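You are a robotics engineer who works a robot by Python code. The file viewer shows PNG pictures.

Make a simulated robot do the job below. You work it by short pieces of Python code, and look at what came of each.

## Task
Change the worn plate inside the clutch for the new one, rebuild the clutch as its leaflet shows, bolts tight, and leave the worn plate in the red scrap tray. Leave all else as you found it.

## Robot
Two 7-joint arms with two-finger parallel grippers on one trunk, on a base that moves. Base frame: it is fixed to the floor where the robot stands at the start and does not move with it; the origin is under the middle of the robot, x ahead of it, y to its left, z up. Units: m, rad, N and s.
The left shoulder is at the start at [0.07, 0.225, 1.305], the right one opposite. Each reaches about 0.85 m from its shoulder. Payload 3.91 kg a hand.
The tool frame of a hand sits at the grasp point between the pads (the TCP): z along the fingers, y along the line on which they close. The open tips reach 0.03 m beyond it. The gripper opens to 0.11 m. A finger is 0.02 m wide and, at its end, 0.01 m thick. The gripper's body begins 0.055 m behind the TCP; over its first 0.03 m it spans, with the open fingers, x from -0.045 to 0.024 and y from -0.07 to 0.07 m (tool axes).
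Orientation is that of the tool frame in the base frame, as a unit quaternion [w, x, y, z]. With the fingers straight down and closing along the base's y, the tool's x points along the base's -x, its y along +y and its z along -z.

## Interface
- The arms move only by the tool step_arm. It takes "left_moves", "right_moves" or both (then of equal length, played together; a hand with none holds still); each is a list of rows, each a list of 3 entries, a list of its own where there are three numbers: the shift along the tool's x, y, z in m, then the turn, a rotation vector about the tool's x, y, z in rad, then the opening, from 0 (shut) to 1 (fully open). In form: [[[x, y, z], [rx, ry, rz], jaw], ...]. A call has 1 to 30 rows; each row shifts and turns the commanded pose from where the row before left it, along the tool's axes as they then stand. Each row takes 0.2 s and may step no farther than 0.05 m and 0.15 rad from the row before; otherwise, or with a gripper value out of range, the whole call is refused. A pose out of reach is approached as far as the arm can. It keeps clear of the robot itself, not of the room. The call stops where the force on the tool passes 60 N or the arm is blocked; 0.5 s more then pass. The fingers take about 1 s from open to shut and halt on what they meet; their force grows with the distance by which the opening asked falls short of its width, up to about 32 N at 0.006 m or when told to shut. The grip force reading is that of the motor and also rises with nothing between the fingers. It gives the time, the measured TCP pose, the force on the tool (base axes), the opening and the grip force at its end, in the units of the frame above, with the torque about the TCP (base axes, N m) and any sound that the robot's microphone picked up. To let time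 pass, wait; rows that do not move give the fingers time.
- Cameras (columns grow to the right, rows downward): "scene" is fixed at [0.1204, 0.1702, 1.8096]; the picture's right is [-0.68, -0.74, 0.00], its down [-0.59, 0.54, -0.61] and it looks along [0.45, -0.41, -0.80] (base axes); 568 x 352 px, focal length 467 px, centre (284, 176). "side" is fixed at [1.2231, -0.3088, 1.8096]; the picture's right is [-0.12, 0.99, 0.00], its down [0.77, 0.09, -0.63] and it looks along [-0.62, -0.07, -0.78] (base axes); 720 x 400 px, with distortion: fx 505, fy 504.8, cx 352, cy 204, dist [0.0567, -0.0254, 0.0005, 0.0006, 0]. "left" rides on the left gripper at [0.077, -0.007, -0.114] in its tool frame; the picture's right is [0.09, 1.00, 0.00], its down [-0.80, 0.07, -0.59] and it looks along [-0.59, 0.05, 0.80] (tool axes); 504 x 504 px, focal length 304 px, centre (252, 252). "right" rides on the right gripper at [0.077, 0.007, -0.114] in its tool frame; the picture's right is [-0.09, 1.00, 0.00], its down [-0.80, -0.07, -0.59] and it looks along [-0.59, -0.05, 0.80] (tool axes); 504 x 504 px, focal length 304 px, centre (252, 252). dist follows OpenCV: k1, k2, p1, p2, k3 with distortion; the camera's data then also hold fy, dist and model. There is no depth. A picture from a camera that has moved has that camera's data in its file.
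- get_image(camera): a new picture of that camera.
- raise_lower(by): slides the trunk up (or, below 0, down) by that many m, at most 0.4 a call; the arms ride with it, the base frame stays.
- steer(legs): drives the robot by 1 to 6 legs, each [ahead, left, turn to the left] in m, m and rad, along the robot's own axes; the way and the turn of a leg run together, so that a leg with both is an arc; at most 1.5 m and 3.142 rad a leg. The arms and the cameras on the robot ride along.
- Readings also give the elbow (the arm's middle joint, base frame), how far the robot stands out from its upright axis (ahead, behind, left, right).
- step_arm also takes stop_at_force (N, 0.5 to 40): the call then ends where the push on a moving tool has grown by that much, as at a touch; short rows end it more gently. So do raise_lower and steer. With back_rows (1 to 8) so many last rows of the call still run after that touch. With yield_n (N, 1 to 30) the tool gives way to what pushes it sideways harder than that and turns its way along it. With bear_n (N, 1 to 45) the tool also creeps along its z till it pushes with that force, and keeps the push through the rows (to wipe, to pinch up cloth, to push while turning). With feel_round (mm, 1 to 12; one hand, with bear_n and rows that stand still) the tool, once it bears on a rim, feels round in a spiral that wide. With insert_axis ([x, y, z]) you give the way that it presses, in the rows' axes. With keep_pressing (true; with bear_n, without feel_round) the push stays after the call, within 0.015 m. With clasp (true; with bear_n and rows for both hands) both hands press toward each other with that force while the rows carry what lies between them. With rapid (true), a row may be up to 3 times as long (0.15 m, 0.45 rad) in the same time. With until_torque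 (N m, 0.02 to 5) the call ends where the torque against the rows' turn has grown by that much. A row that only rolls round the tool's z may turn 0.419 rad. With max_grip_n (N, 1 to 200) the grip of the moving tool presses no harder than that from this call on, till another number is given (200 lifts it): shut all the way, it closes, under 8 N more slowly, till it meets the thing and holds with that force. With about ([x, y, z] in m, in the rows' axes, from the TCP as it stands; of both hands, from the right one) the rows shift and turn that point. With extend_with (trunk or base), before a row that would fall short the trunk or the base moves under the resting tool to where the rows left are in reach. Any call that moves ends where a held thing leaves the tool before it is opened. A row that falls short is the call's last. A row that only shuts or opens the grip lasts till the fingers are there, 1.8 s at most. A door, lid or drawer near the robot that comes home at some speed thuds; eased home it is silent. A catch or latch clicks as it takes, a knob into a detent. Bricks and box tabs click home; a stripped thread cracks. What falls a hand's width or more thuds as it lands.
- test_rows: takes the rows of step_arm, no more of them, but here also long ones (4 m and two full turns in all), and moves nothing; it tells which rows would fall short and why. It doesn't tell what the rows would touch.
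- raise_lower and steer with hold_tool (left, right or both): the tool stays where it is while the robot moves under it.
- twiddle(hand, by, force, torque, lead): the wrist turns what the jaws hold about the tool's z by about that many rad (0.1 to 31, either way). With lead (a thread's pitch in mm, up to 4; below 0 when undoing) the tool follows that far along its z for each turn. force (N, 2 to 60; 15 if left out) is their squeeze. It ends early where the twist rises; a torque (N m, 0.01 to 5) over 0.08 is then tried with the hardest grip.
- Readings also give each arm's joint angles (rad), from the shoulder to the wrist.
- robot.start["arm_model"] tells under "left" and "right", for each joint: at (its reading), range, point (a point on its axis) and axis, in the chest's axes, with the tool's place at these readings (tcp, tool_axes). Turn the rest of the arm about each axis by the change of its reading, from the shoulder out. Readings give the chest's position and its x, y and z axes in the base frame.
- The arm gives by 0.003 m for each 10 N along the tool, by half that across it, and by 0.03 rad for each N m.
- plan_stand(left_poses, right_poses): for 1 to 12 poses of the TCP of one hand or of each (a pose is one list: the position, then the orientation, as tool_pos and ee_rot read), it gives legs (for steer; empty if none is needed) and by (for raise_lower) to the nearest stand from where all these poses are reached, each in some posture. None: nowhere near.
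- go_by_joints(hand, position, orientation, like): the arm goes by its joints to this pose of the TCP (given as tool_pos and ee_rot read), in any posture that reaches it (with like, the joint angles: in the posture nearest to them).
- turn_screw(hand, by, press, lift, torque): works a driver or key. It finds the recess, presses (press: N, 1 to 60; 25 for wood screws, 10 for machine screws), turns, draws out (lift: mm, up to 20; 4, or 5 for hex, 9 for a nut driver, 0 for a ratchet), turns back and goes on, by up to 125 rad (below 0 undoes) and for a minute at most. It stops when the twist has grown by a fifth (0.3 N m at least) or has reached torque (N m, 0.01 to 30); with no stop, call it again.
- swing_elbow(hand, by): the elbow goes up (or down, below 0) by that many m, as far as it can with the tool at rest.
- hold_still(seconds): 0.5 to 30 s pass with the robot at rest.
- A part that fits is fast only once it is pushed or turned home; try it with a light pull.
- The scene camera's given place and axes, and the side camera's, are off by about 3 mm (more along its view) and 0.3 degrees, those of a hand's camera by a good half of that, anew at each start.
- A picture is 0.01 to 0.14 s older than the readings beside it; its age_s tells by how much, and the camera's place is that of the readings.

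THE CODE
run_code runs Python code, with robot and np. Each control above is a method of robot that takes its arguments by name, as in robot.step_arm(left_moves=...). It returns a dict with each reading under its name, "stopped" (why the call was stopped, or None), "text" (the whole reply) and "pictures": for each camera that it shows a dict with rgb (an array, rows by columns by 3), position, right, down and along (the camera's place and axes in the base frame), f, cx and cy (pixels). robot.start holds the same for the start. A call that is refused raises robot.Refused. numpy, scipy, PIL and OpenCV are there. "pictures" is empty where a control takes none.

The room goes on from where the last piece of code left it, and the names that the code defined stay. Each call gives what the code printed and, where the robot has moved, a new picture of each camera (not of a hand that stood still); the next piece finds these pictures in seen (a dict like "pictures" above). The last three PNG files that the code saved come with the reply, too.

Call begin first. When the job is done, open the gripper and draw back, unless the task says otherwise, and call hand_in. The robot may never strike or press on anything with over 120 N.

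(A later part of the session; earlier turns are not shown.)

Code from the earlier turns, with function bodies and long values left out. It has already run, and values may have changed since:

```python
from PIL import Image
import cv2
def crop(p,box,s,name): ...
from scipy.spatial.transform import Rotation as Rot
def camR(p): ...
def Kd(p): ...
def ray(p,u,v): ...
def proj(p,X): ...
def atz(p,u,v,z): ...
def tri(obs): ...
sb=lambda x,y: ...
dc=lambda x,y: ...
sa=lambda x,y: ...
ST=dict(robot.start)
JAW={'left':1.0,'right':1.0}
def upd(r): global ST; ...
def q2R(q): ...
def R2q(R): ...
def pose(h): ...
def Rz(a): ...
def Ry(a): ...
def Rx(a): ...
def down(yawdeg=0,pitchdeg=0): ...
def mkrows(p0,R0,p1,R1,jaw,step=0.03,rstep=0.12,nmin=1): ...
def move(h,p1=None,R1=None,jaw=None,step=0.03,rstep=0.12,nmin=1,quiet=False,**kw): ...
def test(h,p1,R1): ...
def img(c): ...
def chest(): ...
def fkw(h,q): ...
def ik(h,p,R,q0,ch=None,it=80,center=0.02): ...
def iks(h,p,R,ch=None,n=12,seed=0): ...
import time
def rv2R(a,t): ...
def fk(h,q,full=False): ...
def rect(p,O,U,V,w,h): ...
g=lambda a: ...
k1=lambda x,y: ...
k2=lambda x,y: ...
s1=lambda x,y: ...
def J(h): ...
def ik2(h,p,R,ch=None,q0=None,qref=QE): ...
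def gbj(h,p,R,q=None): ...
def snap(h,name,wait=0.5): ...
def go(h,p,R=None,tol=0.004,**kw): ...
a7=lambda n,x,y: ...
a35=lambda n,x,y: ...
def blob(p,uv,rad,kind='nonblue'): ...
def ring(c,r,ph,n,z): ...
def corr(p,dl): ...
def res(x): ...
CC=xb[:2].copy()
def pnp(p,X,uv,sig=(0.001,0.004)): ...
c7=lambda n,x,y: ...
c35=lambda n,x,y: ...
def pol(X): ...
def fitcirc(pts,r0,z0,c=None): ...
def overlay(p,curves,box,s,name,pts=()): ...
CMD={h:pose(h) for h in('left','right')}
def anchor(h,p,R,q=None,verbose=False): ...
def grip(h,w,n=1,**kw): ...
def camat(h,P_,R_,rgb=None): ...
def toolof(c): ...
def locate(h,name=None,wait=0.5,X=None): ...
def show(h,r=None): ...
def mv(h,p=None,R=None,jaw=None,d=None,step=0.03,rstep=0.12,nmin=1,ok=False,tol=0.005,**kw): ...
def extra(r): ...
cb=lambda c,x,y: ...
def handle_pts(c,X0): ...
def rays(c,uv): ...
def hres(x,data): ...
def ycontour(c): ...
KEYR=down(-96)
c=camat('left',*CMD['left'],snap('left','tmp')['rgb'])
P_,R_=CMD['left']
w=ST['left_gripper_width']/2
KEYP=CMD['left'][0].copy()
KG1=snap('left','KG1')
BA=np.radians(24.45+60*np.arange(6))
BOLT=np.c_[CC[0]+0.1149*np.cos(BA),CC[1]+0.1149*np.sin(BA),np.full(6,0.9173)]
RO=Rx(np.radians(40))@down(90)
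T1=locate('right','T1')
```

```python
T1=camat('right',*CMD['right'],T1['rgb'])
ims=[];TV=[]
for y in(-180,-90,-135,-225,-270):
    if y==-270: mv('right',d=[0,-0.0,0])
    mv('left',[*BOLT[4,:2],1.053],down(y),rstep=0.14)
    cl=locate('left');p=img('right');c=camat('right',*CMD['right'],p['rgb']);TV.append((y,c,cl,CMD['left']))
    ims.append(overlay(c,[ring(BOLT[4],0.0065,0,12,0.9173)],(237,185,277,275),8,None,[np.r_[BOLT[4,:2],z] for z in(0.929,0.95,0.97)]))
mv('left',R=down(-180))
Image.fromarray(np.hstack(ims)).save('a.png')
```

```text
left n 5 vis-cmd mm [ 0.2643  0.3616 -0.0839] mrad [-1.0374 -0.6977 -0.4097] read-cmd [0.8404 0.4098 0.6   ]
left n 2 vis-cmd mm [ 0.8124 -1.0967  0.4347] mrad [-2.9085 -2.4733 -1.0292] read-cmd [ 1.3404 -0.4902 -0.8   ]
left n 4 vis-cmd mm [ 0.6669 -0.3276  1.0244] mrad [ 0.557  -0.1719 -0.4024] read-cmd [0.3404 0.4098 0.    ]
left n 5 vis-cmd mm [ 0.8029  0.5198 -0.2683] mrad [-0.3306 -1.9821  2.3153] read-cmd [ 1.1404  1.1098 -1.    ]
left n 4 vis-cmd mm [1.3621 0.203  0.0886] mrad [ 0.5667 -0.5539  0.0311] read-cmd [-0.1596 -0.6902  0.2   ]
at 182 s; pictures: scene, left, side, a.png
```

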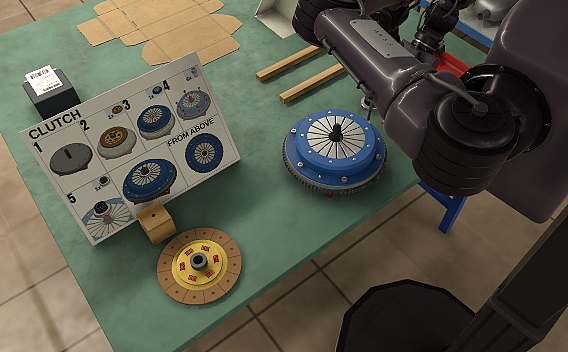

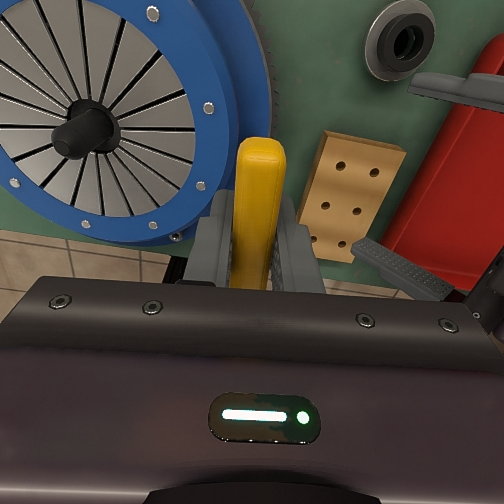

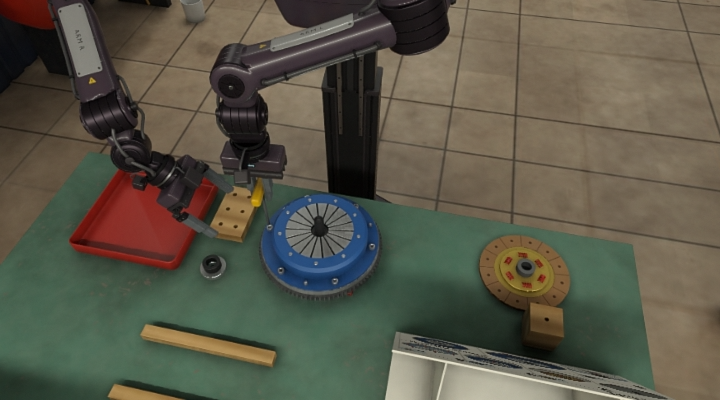

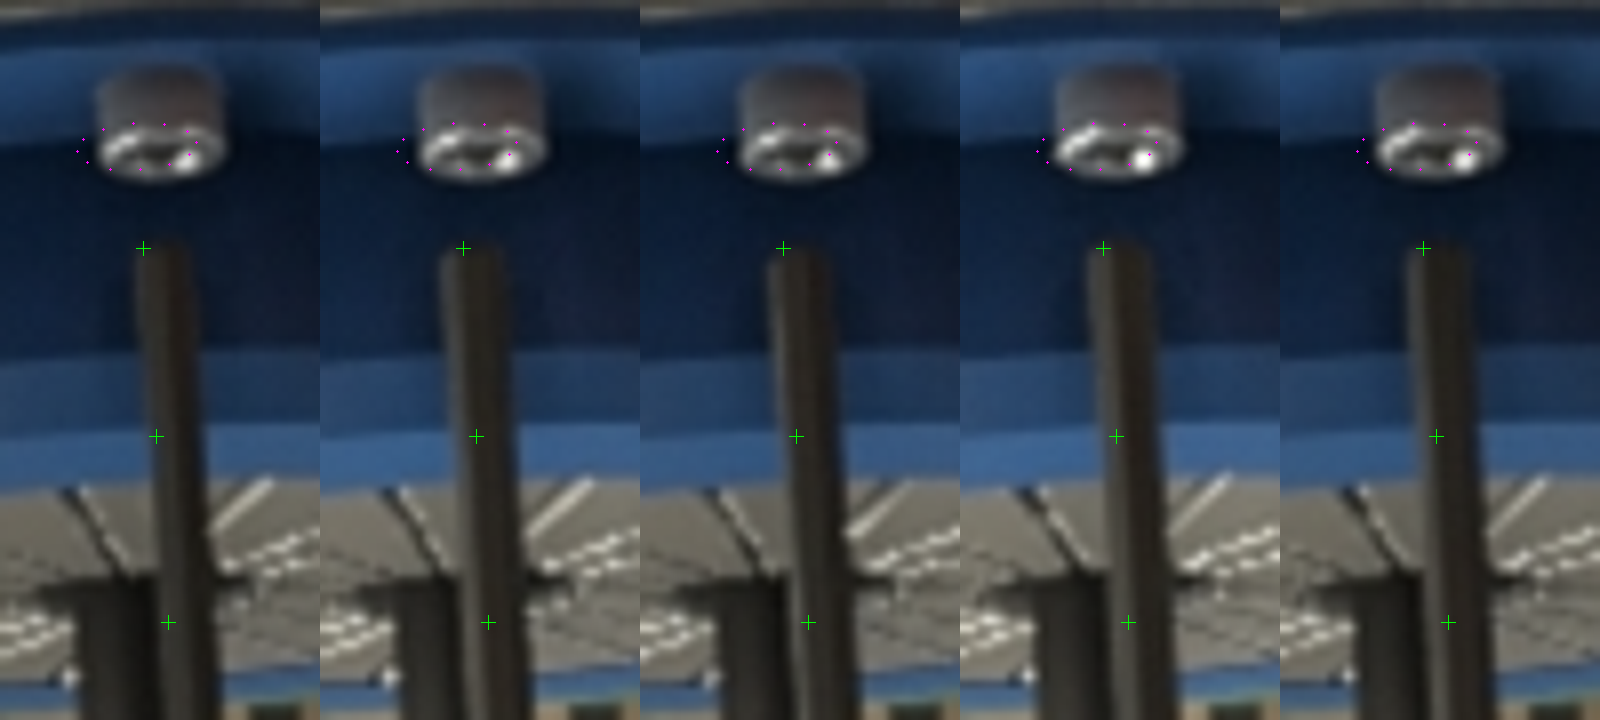

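```python
KL=0.1235
mv('left',[BOLT[4,0]-0.0008,BOLT[4,1],0.9173+KL+0.006])
t0=time.time()
r=upd(robot.turn_screw(hand='left',by=-3.0,press=10,lift=5));print(r['text']);print(time.time()-t0)
crop(img('right'),(217,175,297,275),8,'a.png')
```

```text
time: 211.9
left_tool_pos: [0.6002, -0.565, 1.0391]
left_ee_rot: [-0.001, 0.988, -0.154, 0.003]
left_force: [0.6, -0.4, -0.7]
left_ft_torque: [-0.11, -0.03, 0.02]
left_gripper_width: 0.0174
left_finger_force: 32.3
left_joint angles: [1.703, -0.23, -2.051, 1.321, -1.098, 0.237, -0.302]
left_elbow: [0.5262, -0.3072, 1.4241]
right_tool_pos: [0.6018, -0.6811, 0.9789]
right_ee_rot: [0.242, -0.664, 0.665, 0.243]
right_force: [-0.3, 0.0, -0.6]
right_ft_torque: [0.01, -0.01, -0.01]
right_gripper_width: 0.1096
right_finger_force: 0.1
right_joint angles: [1.264, 1.164, -1.855, 1.676, -0.679, 0.44, 0.527]
right_elbow: [0.3706, -0.9431, 1.348]
trunk travel left (down, up): [-0.891, 0.049]
robot x, y, heading: [0.172, -0.4466, 0.003]
stands out: [0.531, 0.265, 0.288, 0.566]
chest position: [0.1764, -0.4495, 1.3954]
chest axes: [[1.0, 0.0002, -0.0041], [-0.0002, 1.0, 0.0025], [0.0041, -0.0025, 1.0]]
turned: -2.967
70.11171841621399
at 212 s; pictures: scene, left, side, a.png
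```

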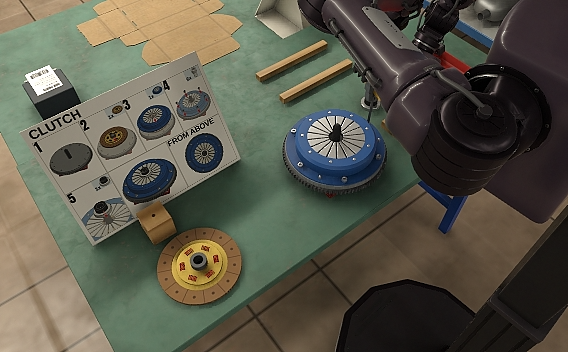

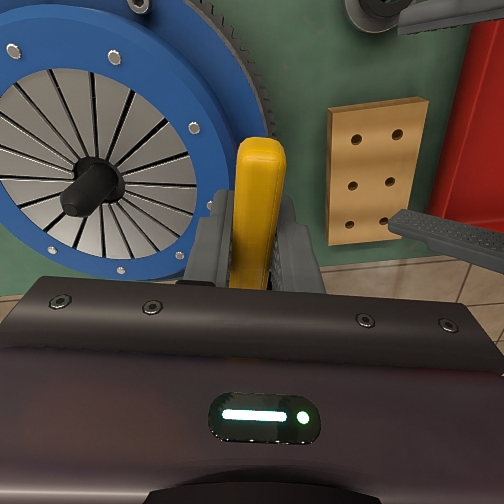

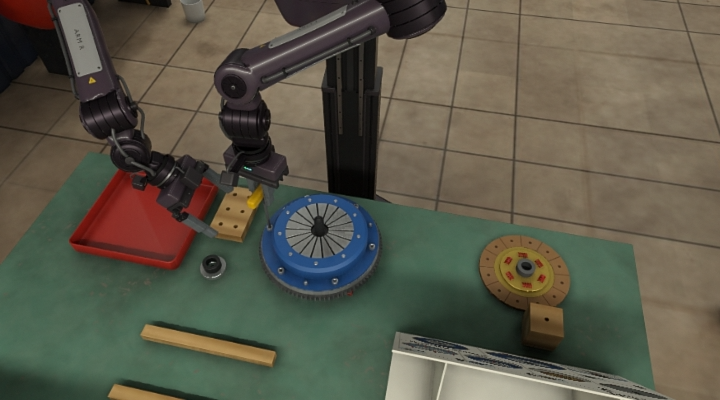

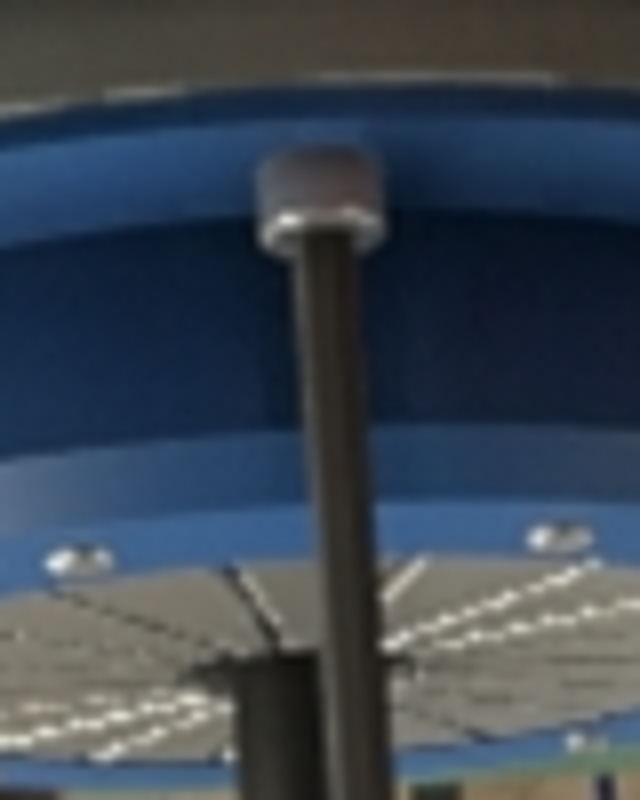

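```python
print({k:v for k,v in r.items() if k not in ST or k=='turned'}.keys())
p=img('left')
Image.fromarray(np.hstack([cv2.resize(a['rgb'][120:300,200:320],None,fx=4,fy=4,interpolation=cv2.INTER_CUBIC) for a in(KG1,p)])).save('a.png')
```

```text
dict_keys(['turned'])
at 212 s; pictures: a.png
```

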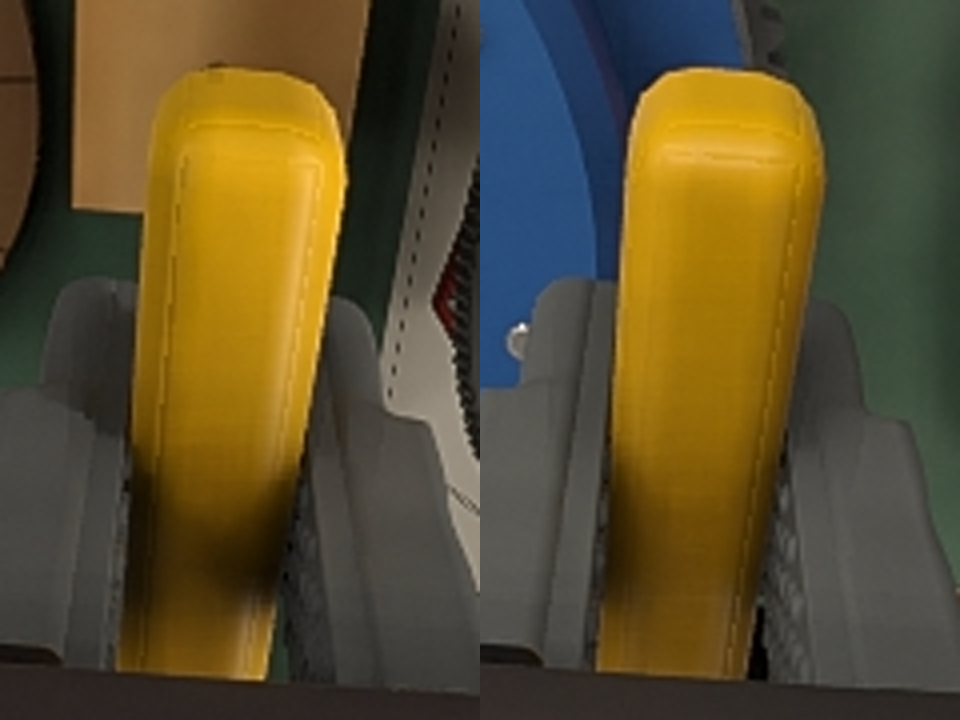

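```python
def yawof(R): return np.degrees(np.arctan2(-R[1,0],-R[0,0]))
def keyout(dz=0.02):
    CMD['left']=pose('left')
    r=mv('left',d=[0,0,dz],step=0.004,stop_at_force=12,ok=True)
    if r['stopped']: show('left');raise RuntimeError('stuck')
def yawpath(h,p,y1):
    # turn the short way as seen from the joint's middle
    y0=yawof(CMD[h][1])
    if h=='left' and y0>20: y0-=360
    if h=='right' and y0<-20: y0+=360
    p0=CMD[h][0];n=int(np.ceil(abs(y1-y0)/120)) or 1
    for i in range(1,n+1): mv(h,p0+(np.array(p)-p0)*i/n,down(y0+(y1-y0)*i/n),rstep=0.14)
KY={}
def keyto(i,ztop=0.9173,off=(0,0),yaw=None):
    p=CMD['left'][0]
    if np.hypot(*(p[:2]-BOLT[i,:2]))>0.02:
        yawpath('left',[p[0],p[1],1.135],-170)
        mv('left',[*BOLT[i,:2],1.135])
    y=-170 if yaw is None else yaw
    yawpath('left',[*BOLT[i,:2],max(1.085,CMD['left'][0][2])],y)
    anchor('left',[*BOLT[i,:2],1.08],down(y))
    mv('left',[BOLT[i,0]+off[0],BOLT[i,1]+off[1],ztop+KL+0.006])
    c=locate('left');J('left');return c
def screw(by,**kw):
    r=upd(robot.turn_screw(hand='left',by=by,press=kw.pop('press',10),lift=kw.pop('lift',5),**kw))
    extra(r);CMD['left']=pose('left');show('left')
    if r['stopped']: print(r['stopped'])
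    return r
keyout()
mv('right',[0.58,-0.76,1.06],RO);mv('right',[0.52,-0.80,1.08],down(90));J('right')
c=keyto(1)
r=screw(-0.1)
```

```text
right q [1.524, 1.471, -1.703, 2.154, -1.419, -0.105, 0.675] elbow [0.2916, -0.9665, 1.391]
left n 5 vis-cmd mm [0.1739 1.9995 0.3033] mrad [1.1148 2.1237 0.1825] read-cmd [ 0.1155  1.1871 -0.6   ]
left q [1.731, 0.485, -2.051, 1.77, -1.147, 0.061, -0.133] elbow [0.5128, -0.094, 1.4301]
  >> ['turned: -0.07']
left t 282.0 [ 0.6239 -0.3383  1.0391] z [-0.004 -0.012] yaw -179.8 F [1.1, 0.1, -0.6] T [-0.07, -0.05, 0.01] w 0.0174 g 32.7 stop
at 282 s; pictures: scene, right, left, side
```

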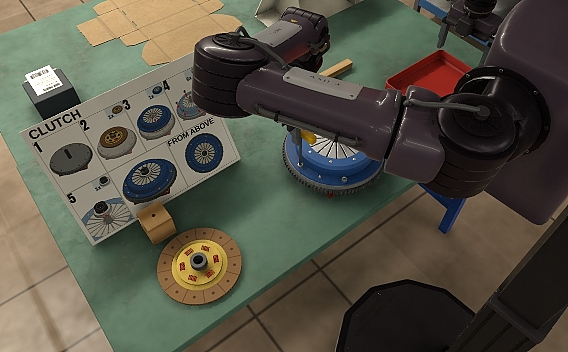

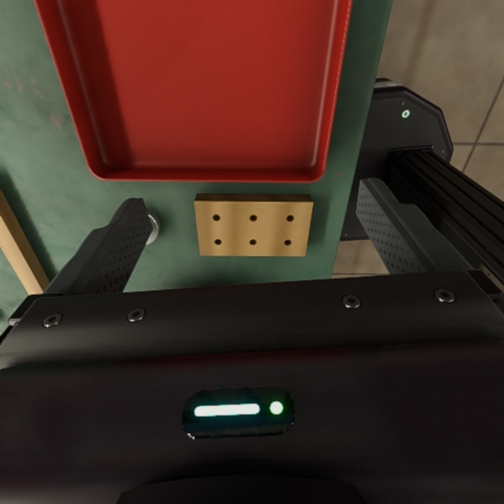

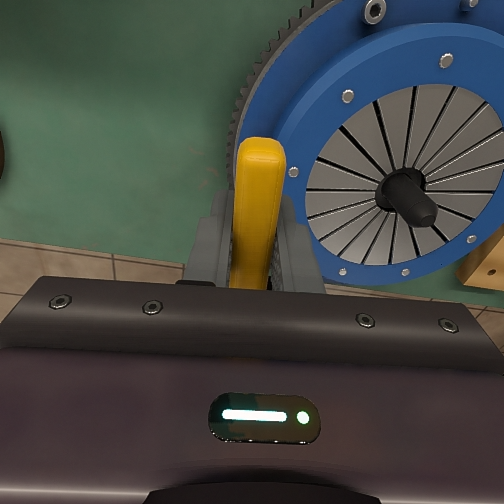

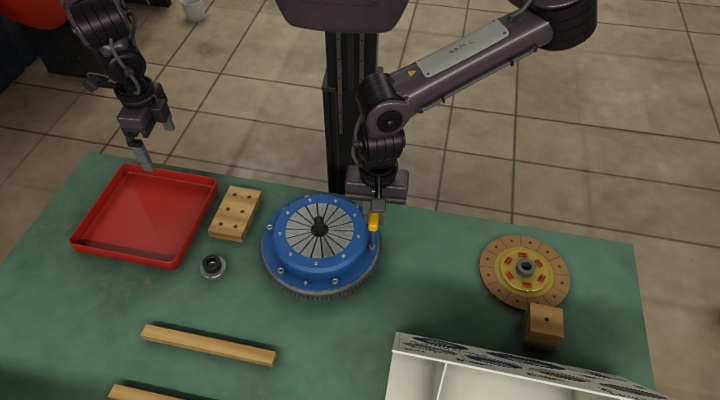

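```python
def row(h,d=(0,0,0),rv=(0,0,0),n=1,**kw):
    r=upd(robot.step_arm(**{h+'_moves':[[list(map(float,d)),list(map(float,rv)),JAW[h]]]*n},**kw))
    p,R=CMD[h]
    for i in range(n): p=p+R@np.array(d,float);R=R@Rot.from_rotvec(rv).as_matrix()
    CMD[h]=(p,R) if not r['stopped'] else pose(h)
    return r
for i in range(4):
    row('left',(0,0,0.001));show('left')
    if ST['left_force'][2]>4: break
for i in range(16):
    row('left',rv=(0,0,-0.04));print(i,'%.1f'%yawof(pose('left')[1]),ST['left_force'],ST['left_ft_torque'],ST['left_gripper_width'],ST['left_finger_force'])
```

```text
left t 282.8 [ 0.6237 -0.3368  1.0376] z [-0.002 -0.014] yaw -179.7 F [0.4, -0.4, 0.3] T [-0.08, -0.1, -0.03] w 0.0174 g 32.2 stop 
left t 283.3 [ 0.6236 -0.3368  1.0373] z [-0.002 -0.014] yaw -179.7 F [0.6, -0.8, 0.4] T [-0.1, -0.09, 0.02] w 0.0174 g 32.2 stop 
left t 283.7 [ 0.6237 -0.3368  1.0373] z [-0.002 -0.014] yaw -179.7 F [1.2, 0.0, 4.5] T [-0.04, -0.07, -0.01] w 0.0174 g 31.6 stop 
0 -177.3 [-0.6, -0.7, 3.3] [0.01, -0.04, -0.03] 0.0174 31.7
1 -175.3 [0.8, -0.6, 3.4] [-0.03, -0.01, 0.02] 0.0174 32.0
2 -173.1 [1.0, -0.9, 3.7] [-0.03, -0.06, -0.11] 0.0174 32.2
3 -171.1 [0.3, -1.1, 3.0] [-0.1, -0.04, -0.12] 0.0174 31.7
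4 -168.5 [0.9, -0.4, 4.6] [-0.09, 0.0, -0.12] 0.0174 31.7
5 -166.2 [1.4, -0.9, 3.6] [-0.06, -0.06, -0.11] 0.0174 31.5
6 -163.9 [1.2, -0.2, 3.8] [-0.01, -0.1, -0.08] 0.0174 32.4
7 -161.6 [0.6, -0.6, 3.7] [-0.01, -0.05, -0.1] 0.0174 31.8
8 -159.4 [-0.5, -1.5, 3.1] [-0.04, -0.03, -0.09] 0.0174 32.3
9 -156.9 [0.3, -0.5, 4.0] [-0.08, -0.02, -0.1] 0.0174 32.0
10 -154.6 [-0.4, -1.2, 3.8] [-0.03, 0.04, -0.05] 0.0174 31.7
11 -152.3 [0.7, -0.6, 3.7] [-0.06, 0.01, -0.01] 0.0174 31.9
12 -149.9 [-0.5, -1.4, 3.8] [-0.06, -0.03, -0.01] 0.0174 32.1
13 -148.1 [-0.5, -0.7, 3.3] [-0.07, -0.07, -0.06] 0.0174 32.3
14 -145.5 [-0.1, -0.6, 5.6] [-0.03, 0.03, -0.02] 0.0174 32.4
15 -143.2 [0.5, 0.4, 3.8] [-0.08, -0.03, -0.01] 0.0174 31.6
at 292 s; pictures: scene, left, side
```

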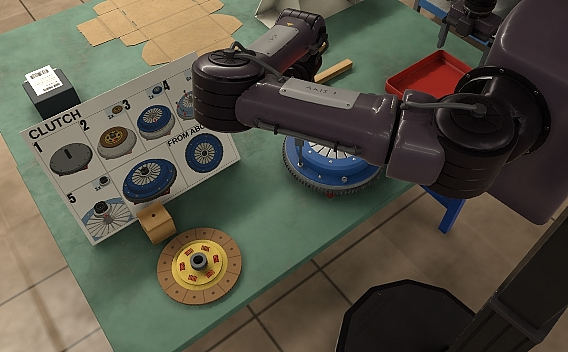

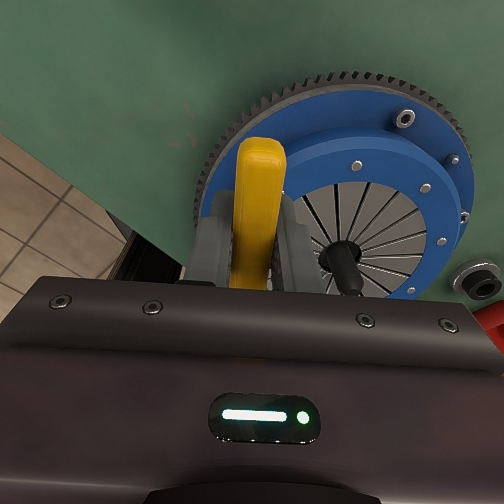

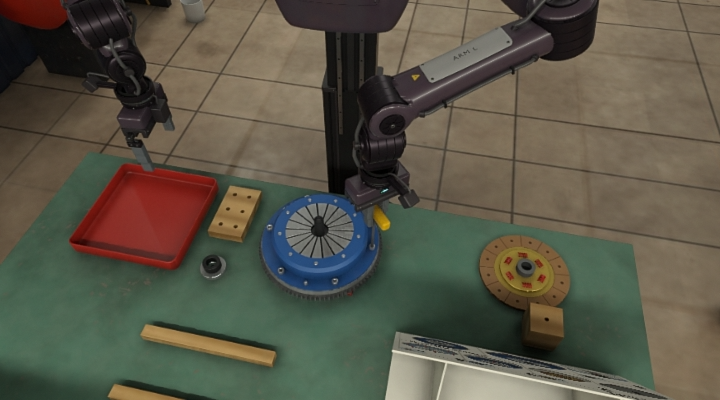

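```python
for i in (3,0,2,5):
    keyout()
    c=keyto(i)
    r=screw(-1.5)
```

```text
left n 2 vis-cmd mm [-1.0491 -0.1135  0.5617] mrad [-0.7667  2.6932 -1.5834] read-cmd [ 0.2241 -0.3946  0.5   ]
left q [1.787, -0.026, -2.035, 1.852, -1.063, 0.079, 0.45] elbow [0.5366, -0.2495, 1.4482]
  >> ['turned: 0.0']
left t 363.0 [ 0.5085 -0.4997  1.0393] z [-0.002 -0.006] yaw 110.9 F [-0.5, -0.6, -0.9] T [-0.03, -0.05, 0.1] w 0.0174 g 31.7 stop the bit has found no recess
the bit has found no recess
left t 364.1 [ 0.5083 -0.4996  1.0393] z [-0.    -0.007] yaw 111.0 F [0.7, -1.0, -0.8] T [-0.07, -0.06, 0.1] w 0.0174 g 32.2 stop stopped in row 3 (left hand): the force on the tool changed by as much
Traceback (most recent call last):
  File "code40", line 3, in <module>
    keyout()
    ~~~~~~^^
  File "code38", line 6, in keyout
    if r['stopped']: show('left');raise RuntimeError('stuck')
                                  ^^^^^^^^^^^^^^^^^^^^^^^^^^^
RuntimeError: stuck
at 364 s; pictures: scene, left, side
```

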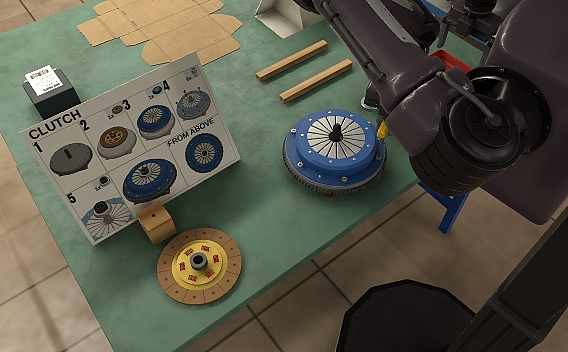

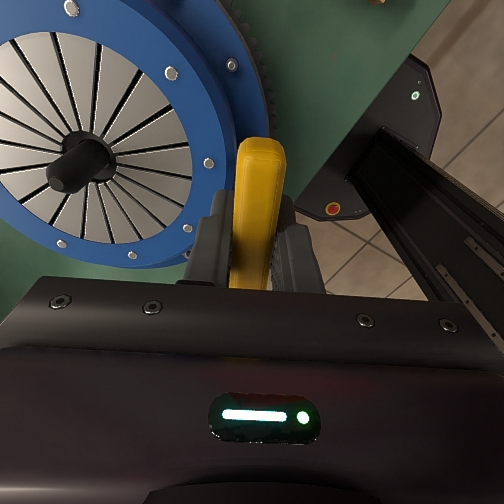

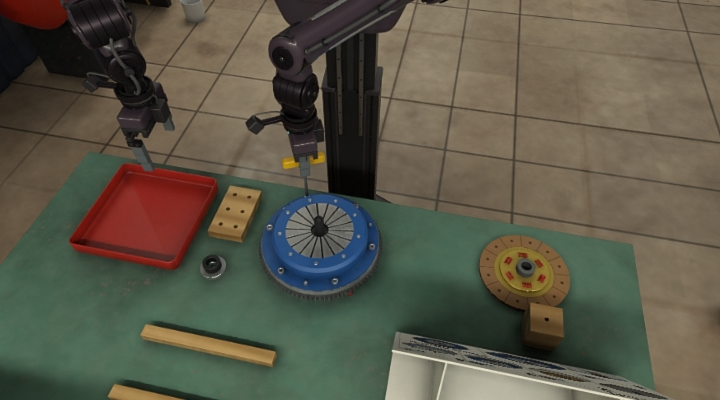

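```python
CMD['left']=pose('left')
for i in range(14):
    row('left',rv=(0,0,-0.04));print(i,'%.1f'%yawof(pose('left')[1]),ST['left_tool_pos'],ST['left_force'],ST['left_ft_torque'],ST['left_gripper_width'],ST['left_finger_force'])
    if abs(ST['left_ft_torque'][2])>0.6: break
p=img('left')
Image.fromarray(np.hstack([cv2.resize(a['rgb'][120:300,200:320],None,fx=4,fy=4,interpolation=cv2.INTER_CUBIC) for a in(KG1,p)])).save('a.png')
```

```text
0 113.2 [0.5083, -0.4995, 1.0394] [-0.3, -0.3, -1.9] [-0.08, -0.03, 0.01] 0.0174 32.0
1 115.4 [0.5089, -0.4988, 1.039] [0.4, -0.1, -1.0] [-0.02, 0.01, -0.01] 0.0174 31.8
2 117.7 [0.5085, -0.4986, 1.0392] [1.0, 0.0, -0.7] [-0.05, -0.1, 0.01] 0.0174 32.7
3 119.7 [0.5083, -0.4995, 1.0388] [1.0, 0.1, -0.2] [-0.08, -0.04, 0.03] 0.0174 32.3
4 122.4 [0.5087, -0.5, 1.0388] [0.0, 0.8, -1.1] [0.0, -0.08, -0.03] 0.0174 32.1
5 124.6 [0.5085, -0.4999, 1.0388] [1.5, -0.8, -1.8] [-0.03, -0.05, -0.15] 0.0174 32.3
6 127.0 [0.5085, -0.4987, 1.0384] [-0.3, -0.6, -1.1] [-0.03, -0.03, -0.16] 0.0174 31.9
7 129.1 [0.5082, -0.4995, 1.0386] [0.5, -0.2, -1.3] [0.02, -0.09, -0.1] 0.0174 31.5
8 131.3 [0.5095, -0.4991, 1.0385] [0.9, -1.1, -1.1] [-0.08, -0.08, -0.1] 0.0174 32.1
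9 133.7 [0.5093, -0.4992, 1.0385] [0.1, -0.2, -1.5] [-0.03, -0.07, -0.07] 0.0174 32.2
10 136.0 [0.5091, -0.4991, 1.0385] [0.1, -1.6, -1.3] [-0.05, -0.04, -0.08] 0.0174 31.8
11 138.4 [0.5081, -0.4995, 1.039] [0.7, 0.6, -0.2] [-0.04, -0.08, -0.09] 0.0174 32.0
12 140.7 [0.5078, -0.4995, 1.039] [0.4, -0.8, -0.4] [-0.05, -0.04, -0.09] 0.0174 31.7
13 143.0 [0.5077, -0.4994, 1.039] [0.3, -0.3, -2.1] [-0.04, -0.06, -0.07] 0.0174 31.9
at 371 s; pictures: scene, left, side, a.png
```

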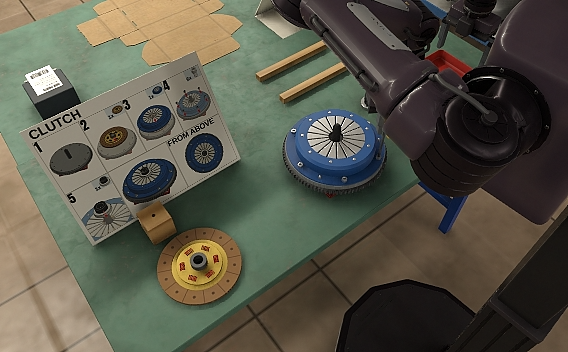

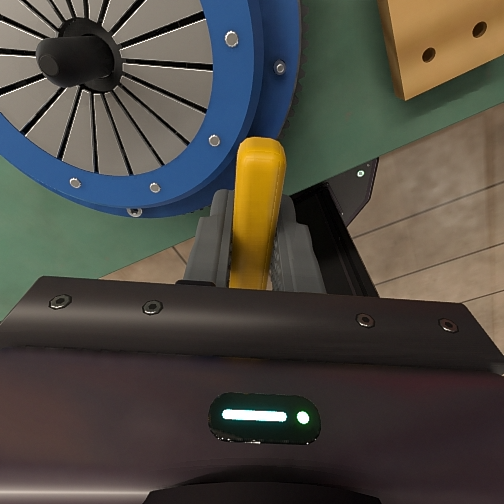

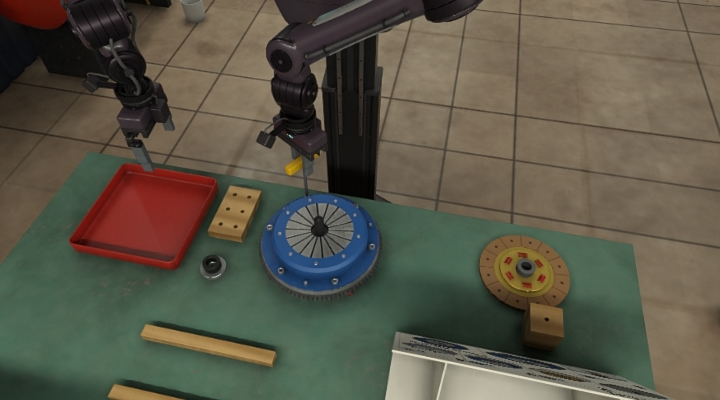

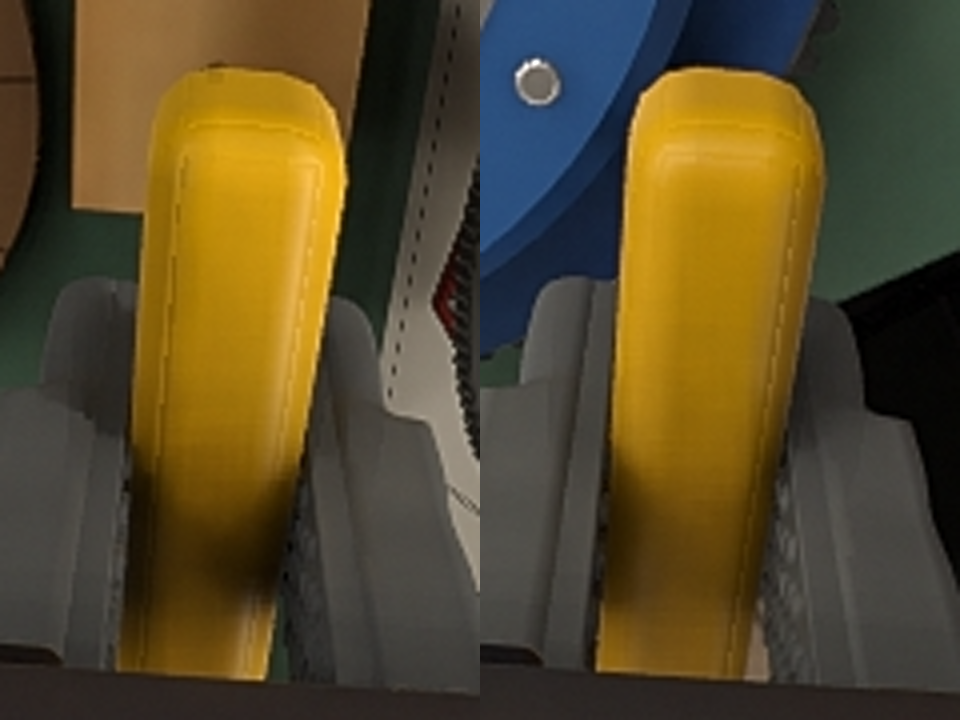

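```python
row('left',rv=(0,0,-0.2),n=5);row('left',rv=(0,0,0.08));show('left')
keyout()
def visoff(c):
    P_,R_=toolof(c);tip=P_+R_@[0,0,KL];tc=CMD['left'][0]+CMD['left'][1]@[0,0,KL];return tip-tc
c=keyto(0,yaw=-200);print(visoff(c)*1e3)
r=mv('left',d=[0,0,-0.011],step=0.001,stop_at_force=4,ok=True);show('left')
```

```text
left t 373.2 [ 0.509  -0.4983  1.0375] z [-0.001 -0.006] yaw -164.3 F [0.8, 0.4, -0.9] T [0.04, -0.16, -0.01] w 0.0174 g 32.3 stop 
left n 4 vis-cmd mm [0.3774 0.854  0.1647] mrad [ 1.7815 -0.7198  2.4914] read-cmd [-1.3681  0.3914 -1.    ]
left q [1.691, 0.143, -2.073, 1.248, -1.136, 0.26, -0.784] elbow [0.5379, -0.1965, 1.4215]
[0.466  1.0742 0.165 ]
left t 383.7 [ 0.7176 -0.4037  1.0426] z [ 0. -0.] yaw 160.2 F [0.6, 0.7, -0.5] T [-0.02, -0.05, 0.01] w 0.0174 g 31.8 stop stopped in row 7 (left hand): the force on the tool changed by as much
at 384 s; pictures: scene, left, side
```

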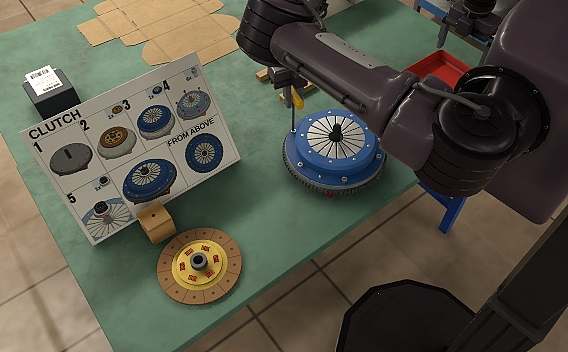

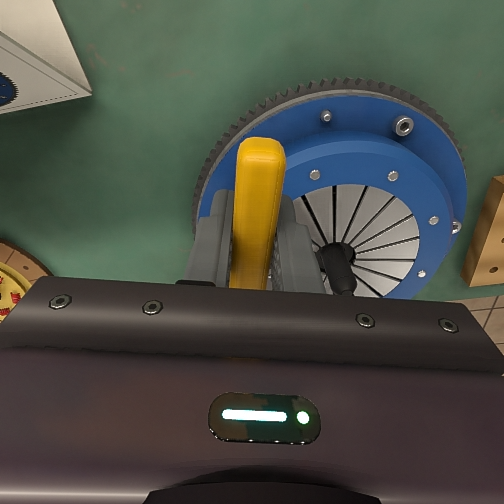

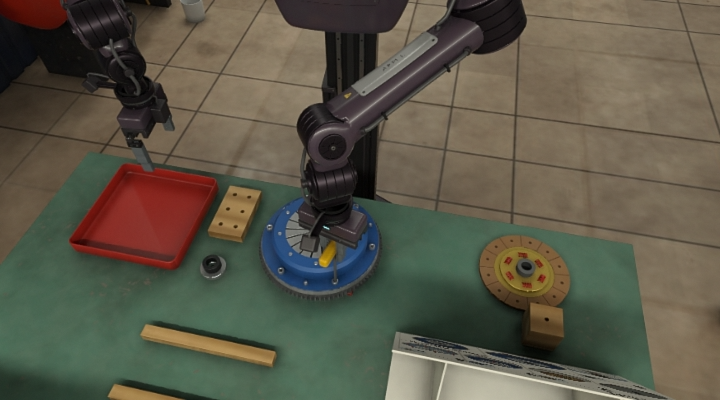

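```python
for k in range(6):
    r=row('left',rv=(0,0,-0.05),n=5,bear_n=5);show('left');extra(r)
```

```text
left t 385.0 [ 0.7187 -0.4047  1.0421] z [0.002 0.004] yaw 173.8 F [-0.9, 1.1, 4.8] T [0.02, 0.06, -0.04] w 0.0174 g 32.1 stop 
left t 386.3 [ 0.719  -0.4037  1.0419] z [ 0.    -0.002] yaw -171.5 F [-0.9, -0.4, 5.0] T [-0.09, -0.08, -0.02] w 0.0174 g 31.7 stop 
left t 387.8 [ 0.7195 -0.4041  1.0419] z [-0.     0.002] yaw -157.0 F [0.3, -0.7, 3.6] T [-0.05, -0.01, 0.0] w 0.0174 g 32.1 stop 
left t 389.2 [ 0.7175 -0.4057  1.0428] z [ 0.003 -0.003] yaw -143.0 F [0.2, 0.5, 4.1] T [-0.08, -0.02, -0.03] w 0.0174 g 31.8 stop 
left t 390.5 [ 0.7175 -0.4058  1.0428] z [ 0.005 -0.002] yaw -128.8 F [-0.5, -0.5, 3.5] T [-0.12, -0.02, 0.0] w 0.0174 g 32.2 stop 
left t 391.8 [ 0.7172 -0.406   1.0428] z [0.004 0.   ] yaw -114.5 F [0.1, -0.5, 3.9] T [-0.01, -0.06, -0.01] w 0.0174 g 31.7 stop
at 392 s; pictures: scene, left, side
```

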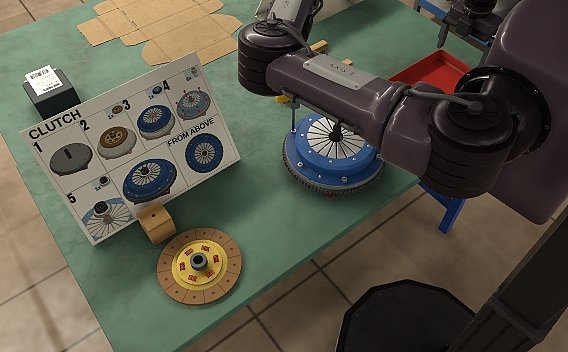

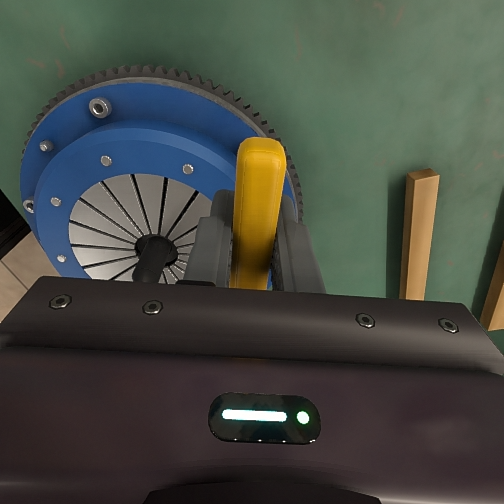

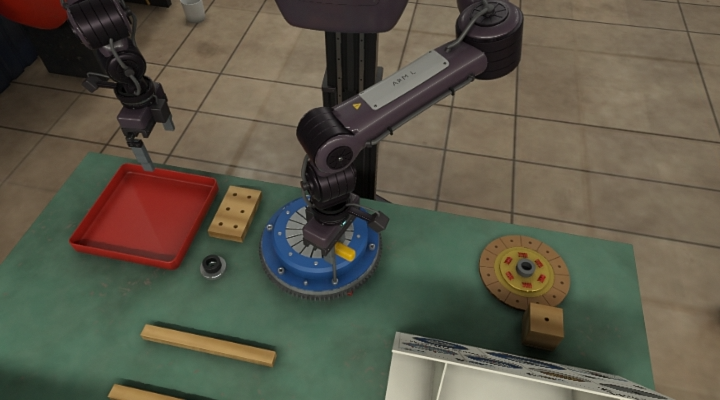

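```python
KL=0.1245
def keyout(dz=0.02):
    CMD['left']=pose('left')
    tz=ST['left_ft_torque'][2]
    if abs(tz)>0.05: row('left',rv=(0,0,-0.07*np.sign(tz)))
    for k in range(3):
        z0=CMD['left'][0][2]
        r=mv('left',d=[0,0,dz],step=0.004,stop_at_force=7,ok=True)
        if not r['stopped']: return
        show('left');row('left',rv=(0,0,0.06*(1 if k==0 else -2)))
    raise RuntimeError('stuck')
def aim(i,ztop=0.9173,yaw=None):
    c=keyto(i,ztop,yaw=yaw);o=visoff(c);o[2]=0
    mv('left',d=-0.7*np.clip(o,-0.002,0.002),nmin=2)
keyout()
for i in (0,2,5):
    aim(i)
    r=screw(-1.5)
    if r['stopped']: break
    keyout()
```

```text
left n 1 vis-cmd mm [ 0.  0. -0.] mrad [ 0. -0. -0.] read-cmd [-0.7681 -0.2086 -0.9   ]
left q [1.688, 0.145, -2.059, 1.248, -1.154, 0.25, -0.267] elbow [0.5422, -0.1966, 1.4168]
  >> ['turned: -1.466']
left t 418.6 [ 0.717  -0.4054  1.0377] z [-0.012  0.003] yaw -44.1 F [-0.1, -1.1, -0.2] T [-0.07, 0.0, 0.0] w 0.0174 g 31.7 stop 
left n 4 vis-cmd mm [-0.8457  1.1252  0.7084] mrad [1.5648 2.1978 1.0398] read-cmd [0.5116 0.2441 0.8   ]
left q [1.759, 0.384, -2.068, 2.077, -1.11, -0.047, 0.243] elbow [0.5247, -0.1293, 1.437]
  >> ['turned: -1.466']
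left t 452.3 [ 0.5205 -0.3854  1.0401] z [-0.01   0.008] yaw -43.9 F [0.3, -0.2, 0.0] T [-0.06, -0.01, 0.02] w 0.0174 g 31.7 stop 
left n 4 vis-cmd mm [ 0.692   0.8253 -0.0018] mrad [ 1.6342 -0.6202 -1.4626] read-cmd [ 0.9444 -0.2472 -0.9   ]
left q [1.63, -0.199, -2.051, 0.939, -1.196, 0.33, -0.211] elbow [0.5321, -0.3001, 1.4048]
  >> ['turned: -1.484']
left t 486.8 [ 0.7044 -0.5173  1.0376] z [ 0.004 -0.001] yaw -43.9 F [0.7, -0.3, -0.7] T [-0.06, -0.09, 0.0] w 0.0174 g 31.9 stop
at 488 s; pictures: scene, left, side
```

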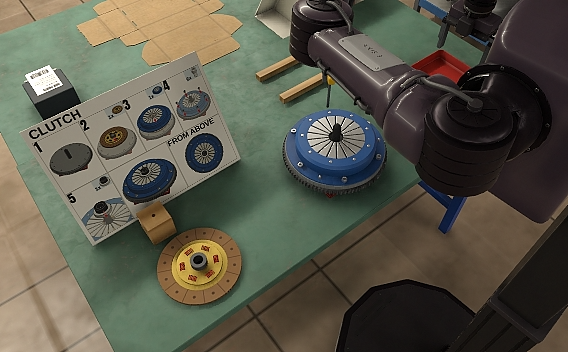

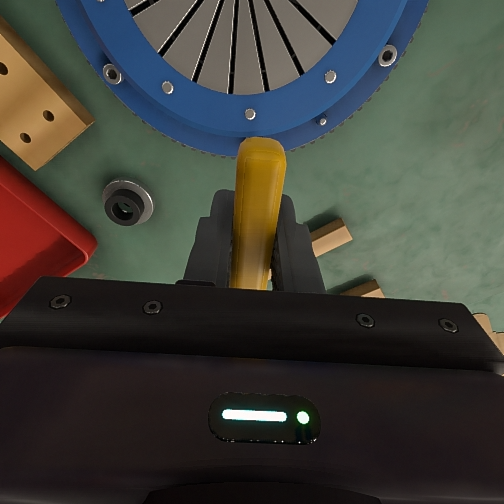

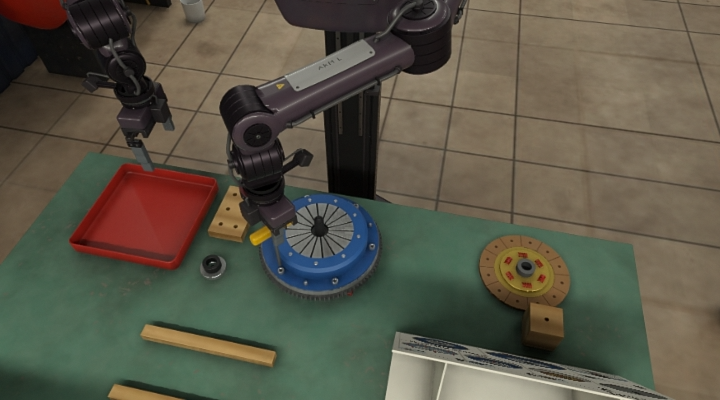

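```python
aim(4,0.918)
mv('right',[0.58,-0.76,1.06],RO);mv('right',[0.60,-0.70,0.98],RO)
W0=img('right')
t0=time.time();r=screw(-25);print(time.time()-t0)
W1=img('right')
Image.fromarray(np.hstack([cv2.resize(a['rgb'][175:275,217:297],None,fx=7,fy=7,interpolation=cv2.INTER_CUBIC) for a in(W0,W1)])).save('a.png')
```

```text
left n 4 vis-cmd mm [ 0.1068  0.3343 -0.1772] mrad [-0.1037 -0.6735  0.6467] read-cmd [-0.2596  1.1098 -0.7   ]
left q [1.663, -0.202, -1.969, 1.299, -1.187, 0.194, 0.127] elbow [0.5293, -0.2961, 1.4128]
  >> ['turned: -11.449']
left t 556.2 [ 0.6015 -0.5669  1.0463] z [-0.011  0.005] yaw -29.2 F [0.5, -0.4, -0.6] T [0.05, 0.0, 0.02] w 0.0174 g 31.7 stop 
86.32003617286682
at 556 s; pictures: scene, right, left, side, a.png
```

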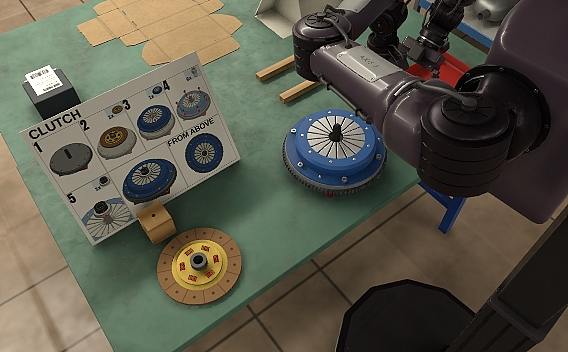

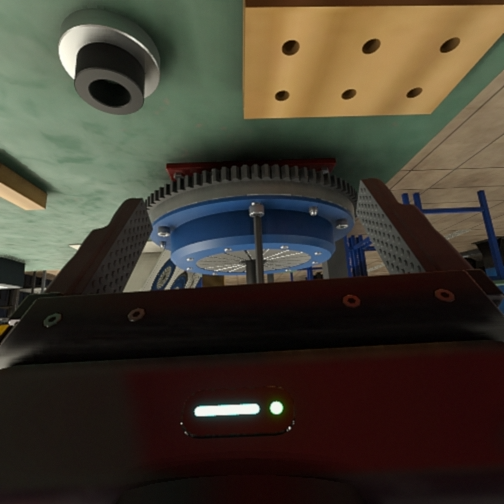

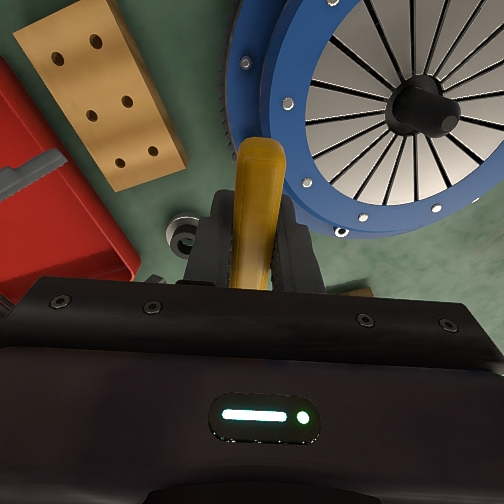

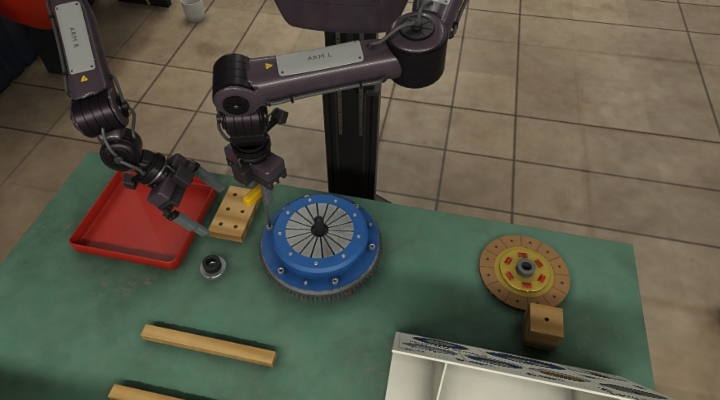

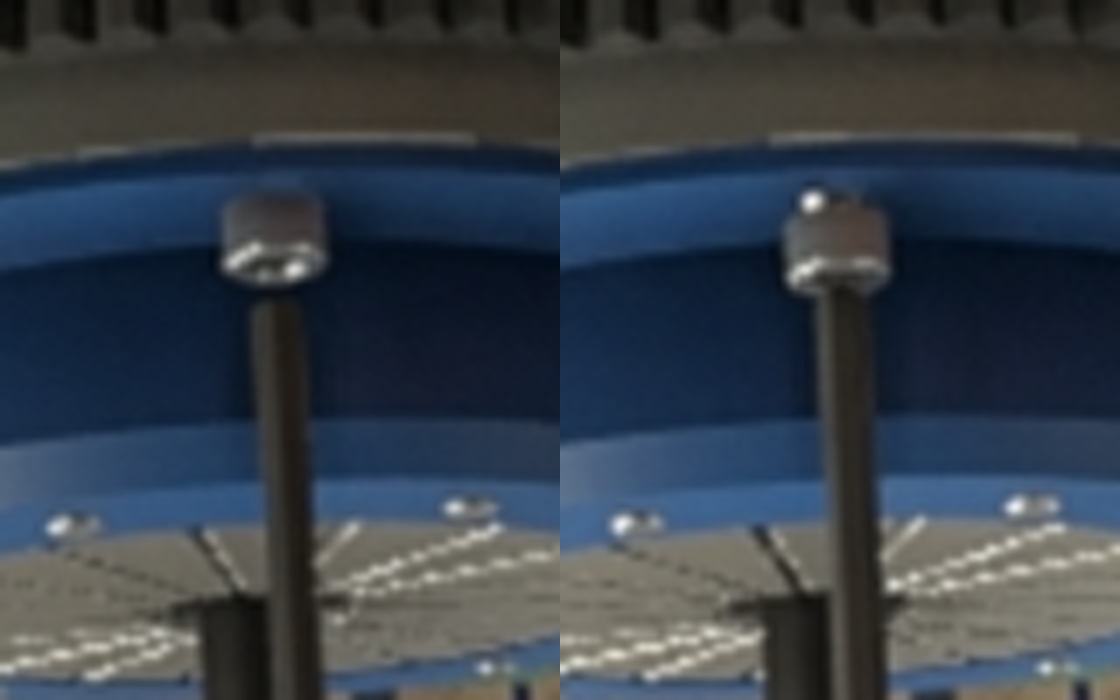

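```python
def roll(a,dz=0,rs=0.41,**kw):
    # a: turn about the tool's z (positive = clockwise from above = tightening); dz along the tool
    n=int(np.ceil(abs(a)/rs));return row('left',(0,0,dz/n),(0,0,a/n),n=n,**kw)
def peck(dep=0.009,f=4,step=0.001):
    n=int(round(dep/step));p0,R0=CMD['left']
    r=row('left',(0,0,step),n=n,stop_at_force=f)
    if r['stopped']: CMD['left']=(p0+R0[:,2]*((pose('left')[0]-p0)@R0[:,2]),R0)
    return r
row('left',(0,0,-0.001));r=roll(np.radians(305));show('left');J('left')
W0=img('right')
r=peck(0.010);show('left')
W1=img('right')
Image.fromarray(np.hstack([cv2.resize(a['rgb'][175:275,217:297],None,fx=7,fy=7,interpolation=cv2.INTER_CUBIC) for a in(W0,W1)])).save('a.png')
```

```text
left t 559.8 [ 0.6015 -0.5663  1.0489] z [-0.01   0.008] yaw 25.9 F [0.5, 0.3, -0.7] T [0.01, -0.01, -0.03] w 0.0174 g 32.6 stop 
left q [1.815, -0.272, -2.147, 1.347, -0.99, 0.37, -2.604] elbow [0.5184, -0.3182, 1.4513]
left t 562.4 [ 0.6014 -0.5662  1.0402] z [-0.011  0.004] yaw 26.0 F [0.5, -0.4, 0.4] T [-0.05, -0.03, -0.01] w 0.0174 g 31.9 stop stopped in row 10 (left hand): the force on the tool changed by as muc
at 562 s; pictures: scene, left, side, a.png
```

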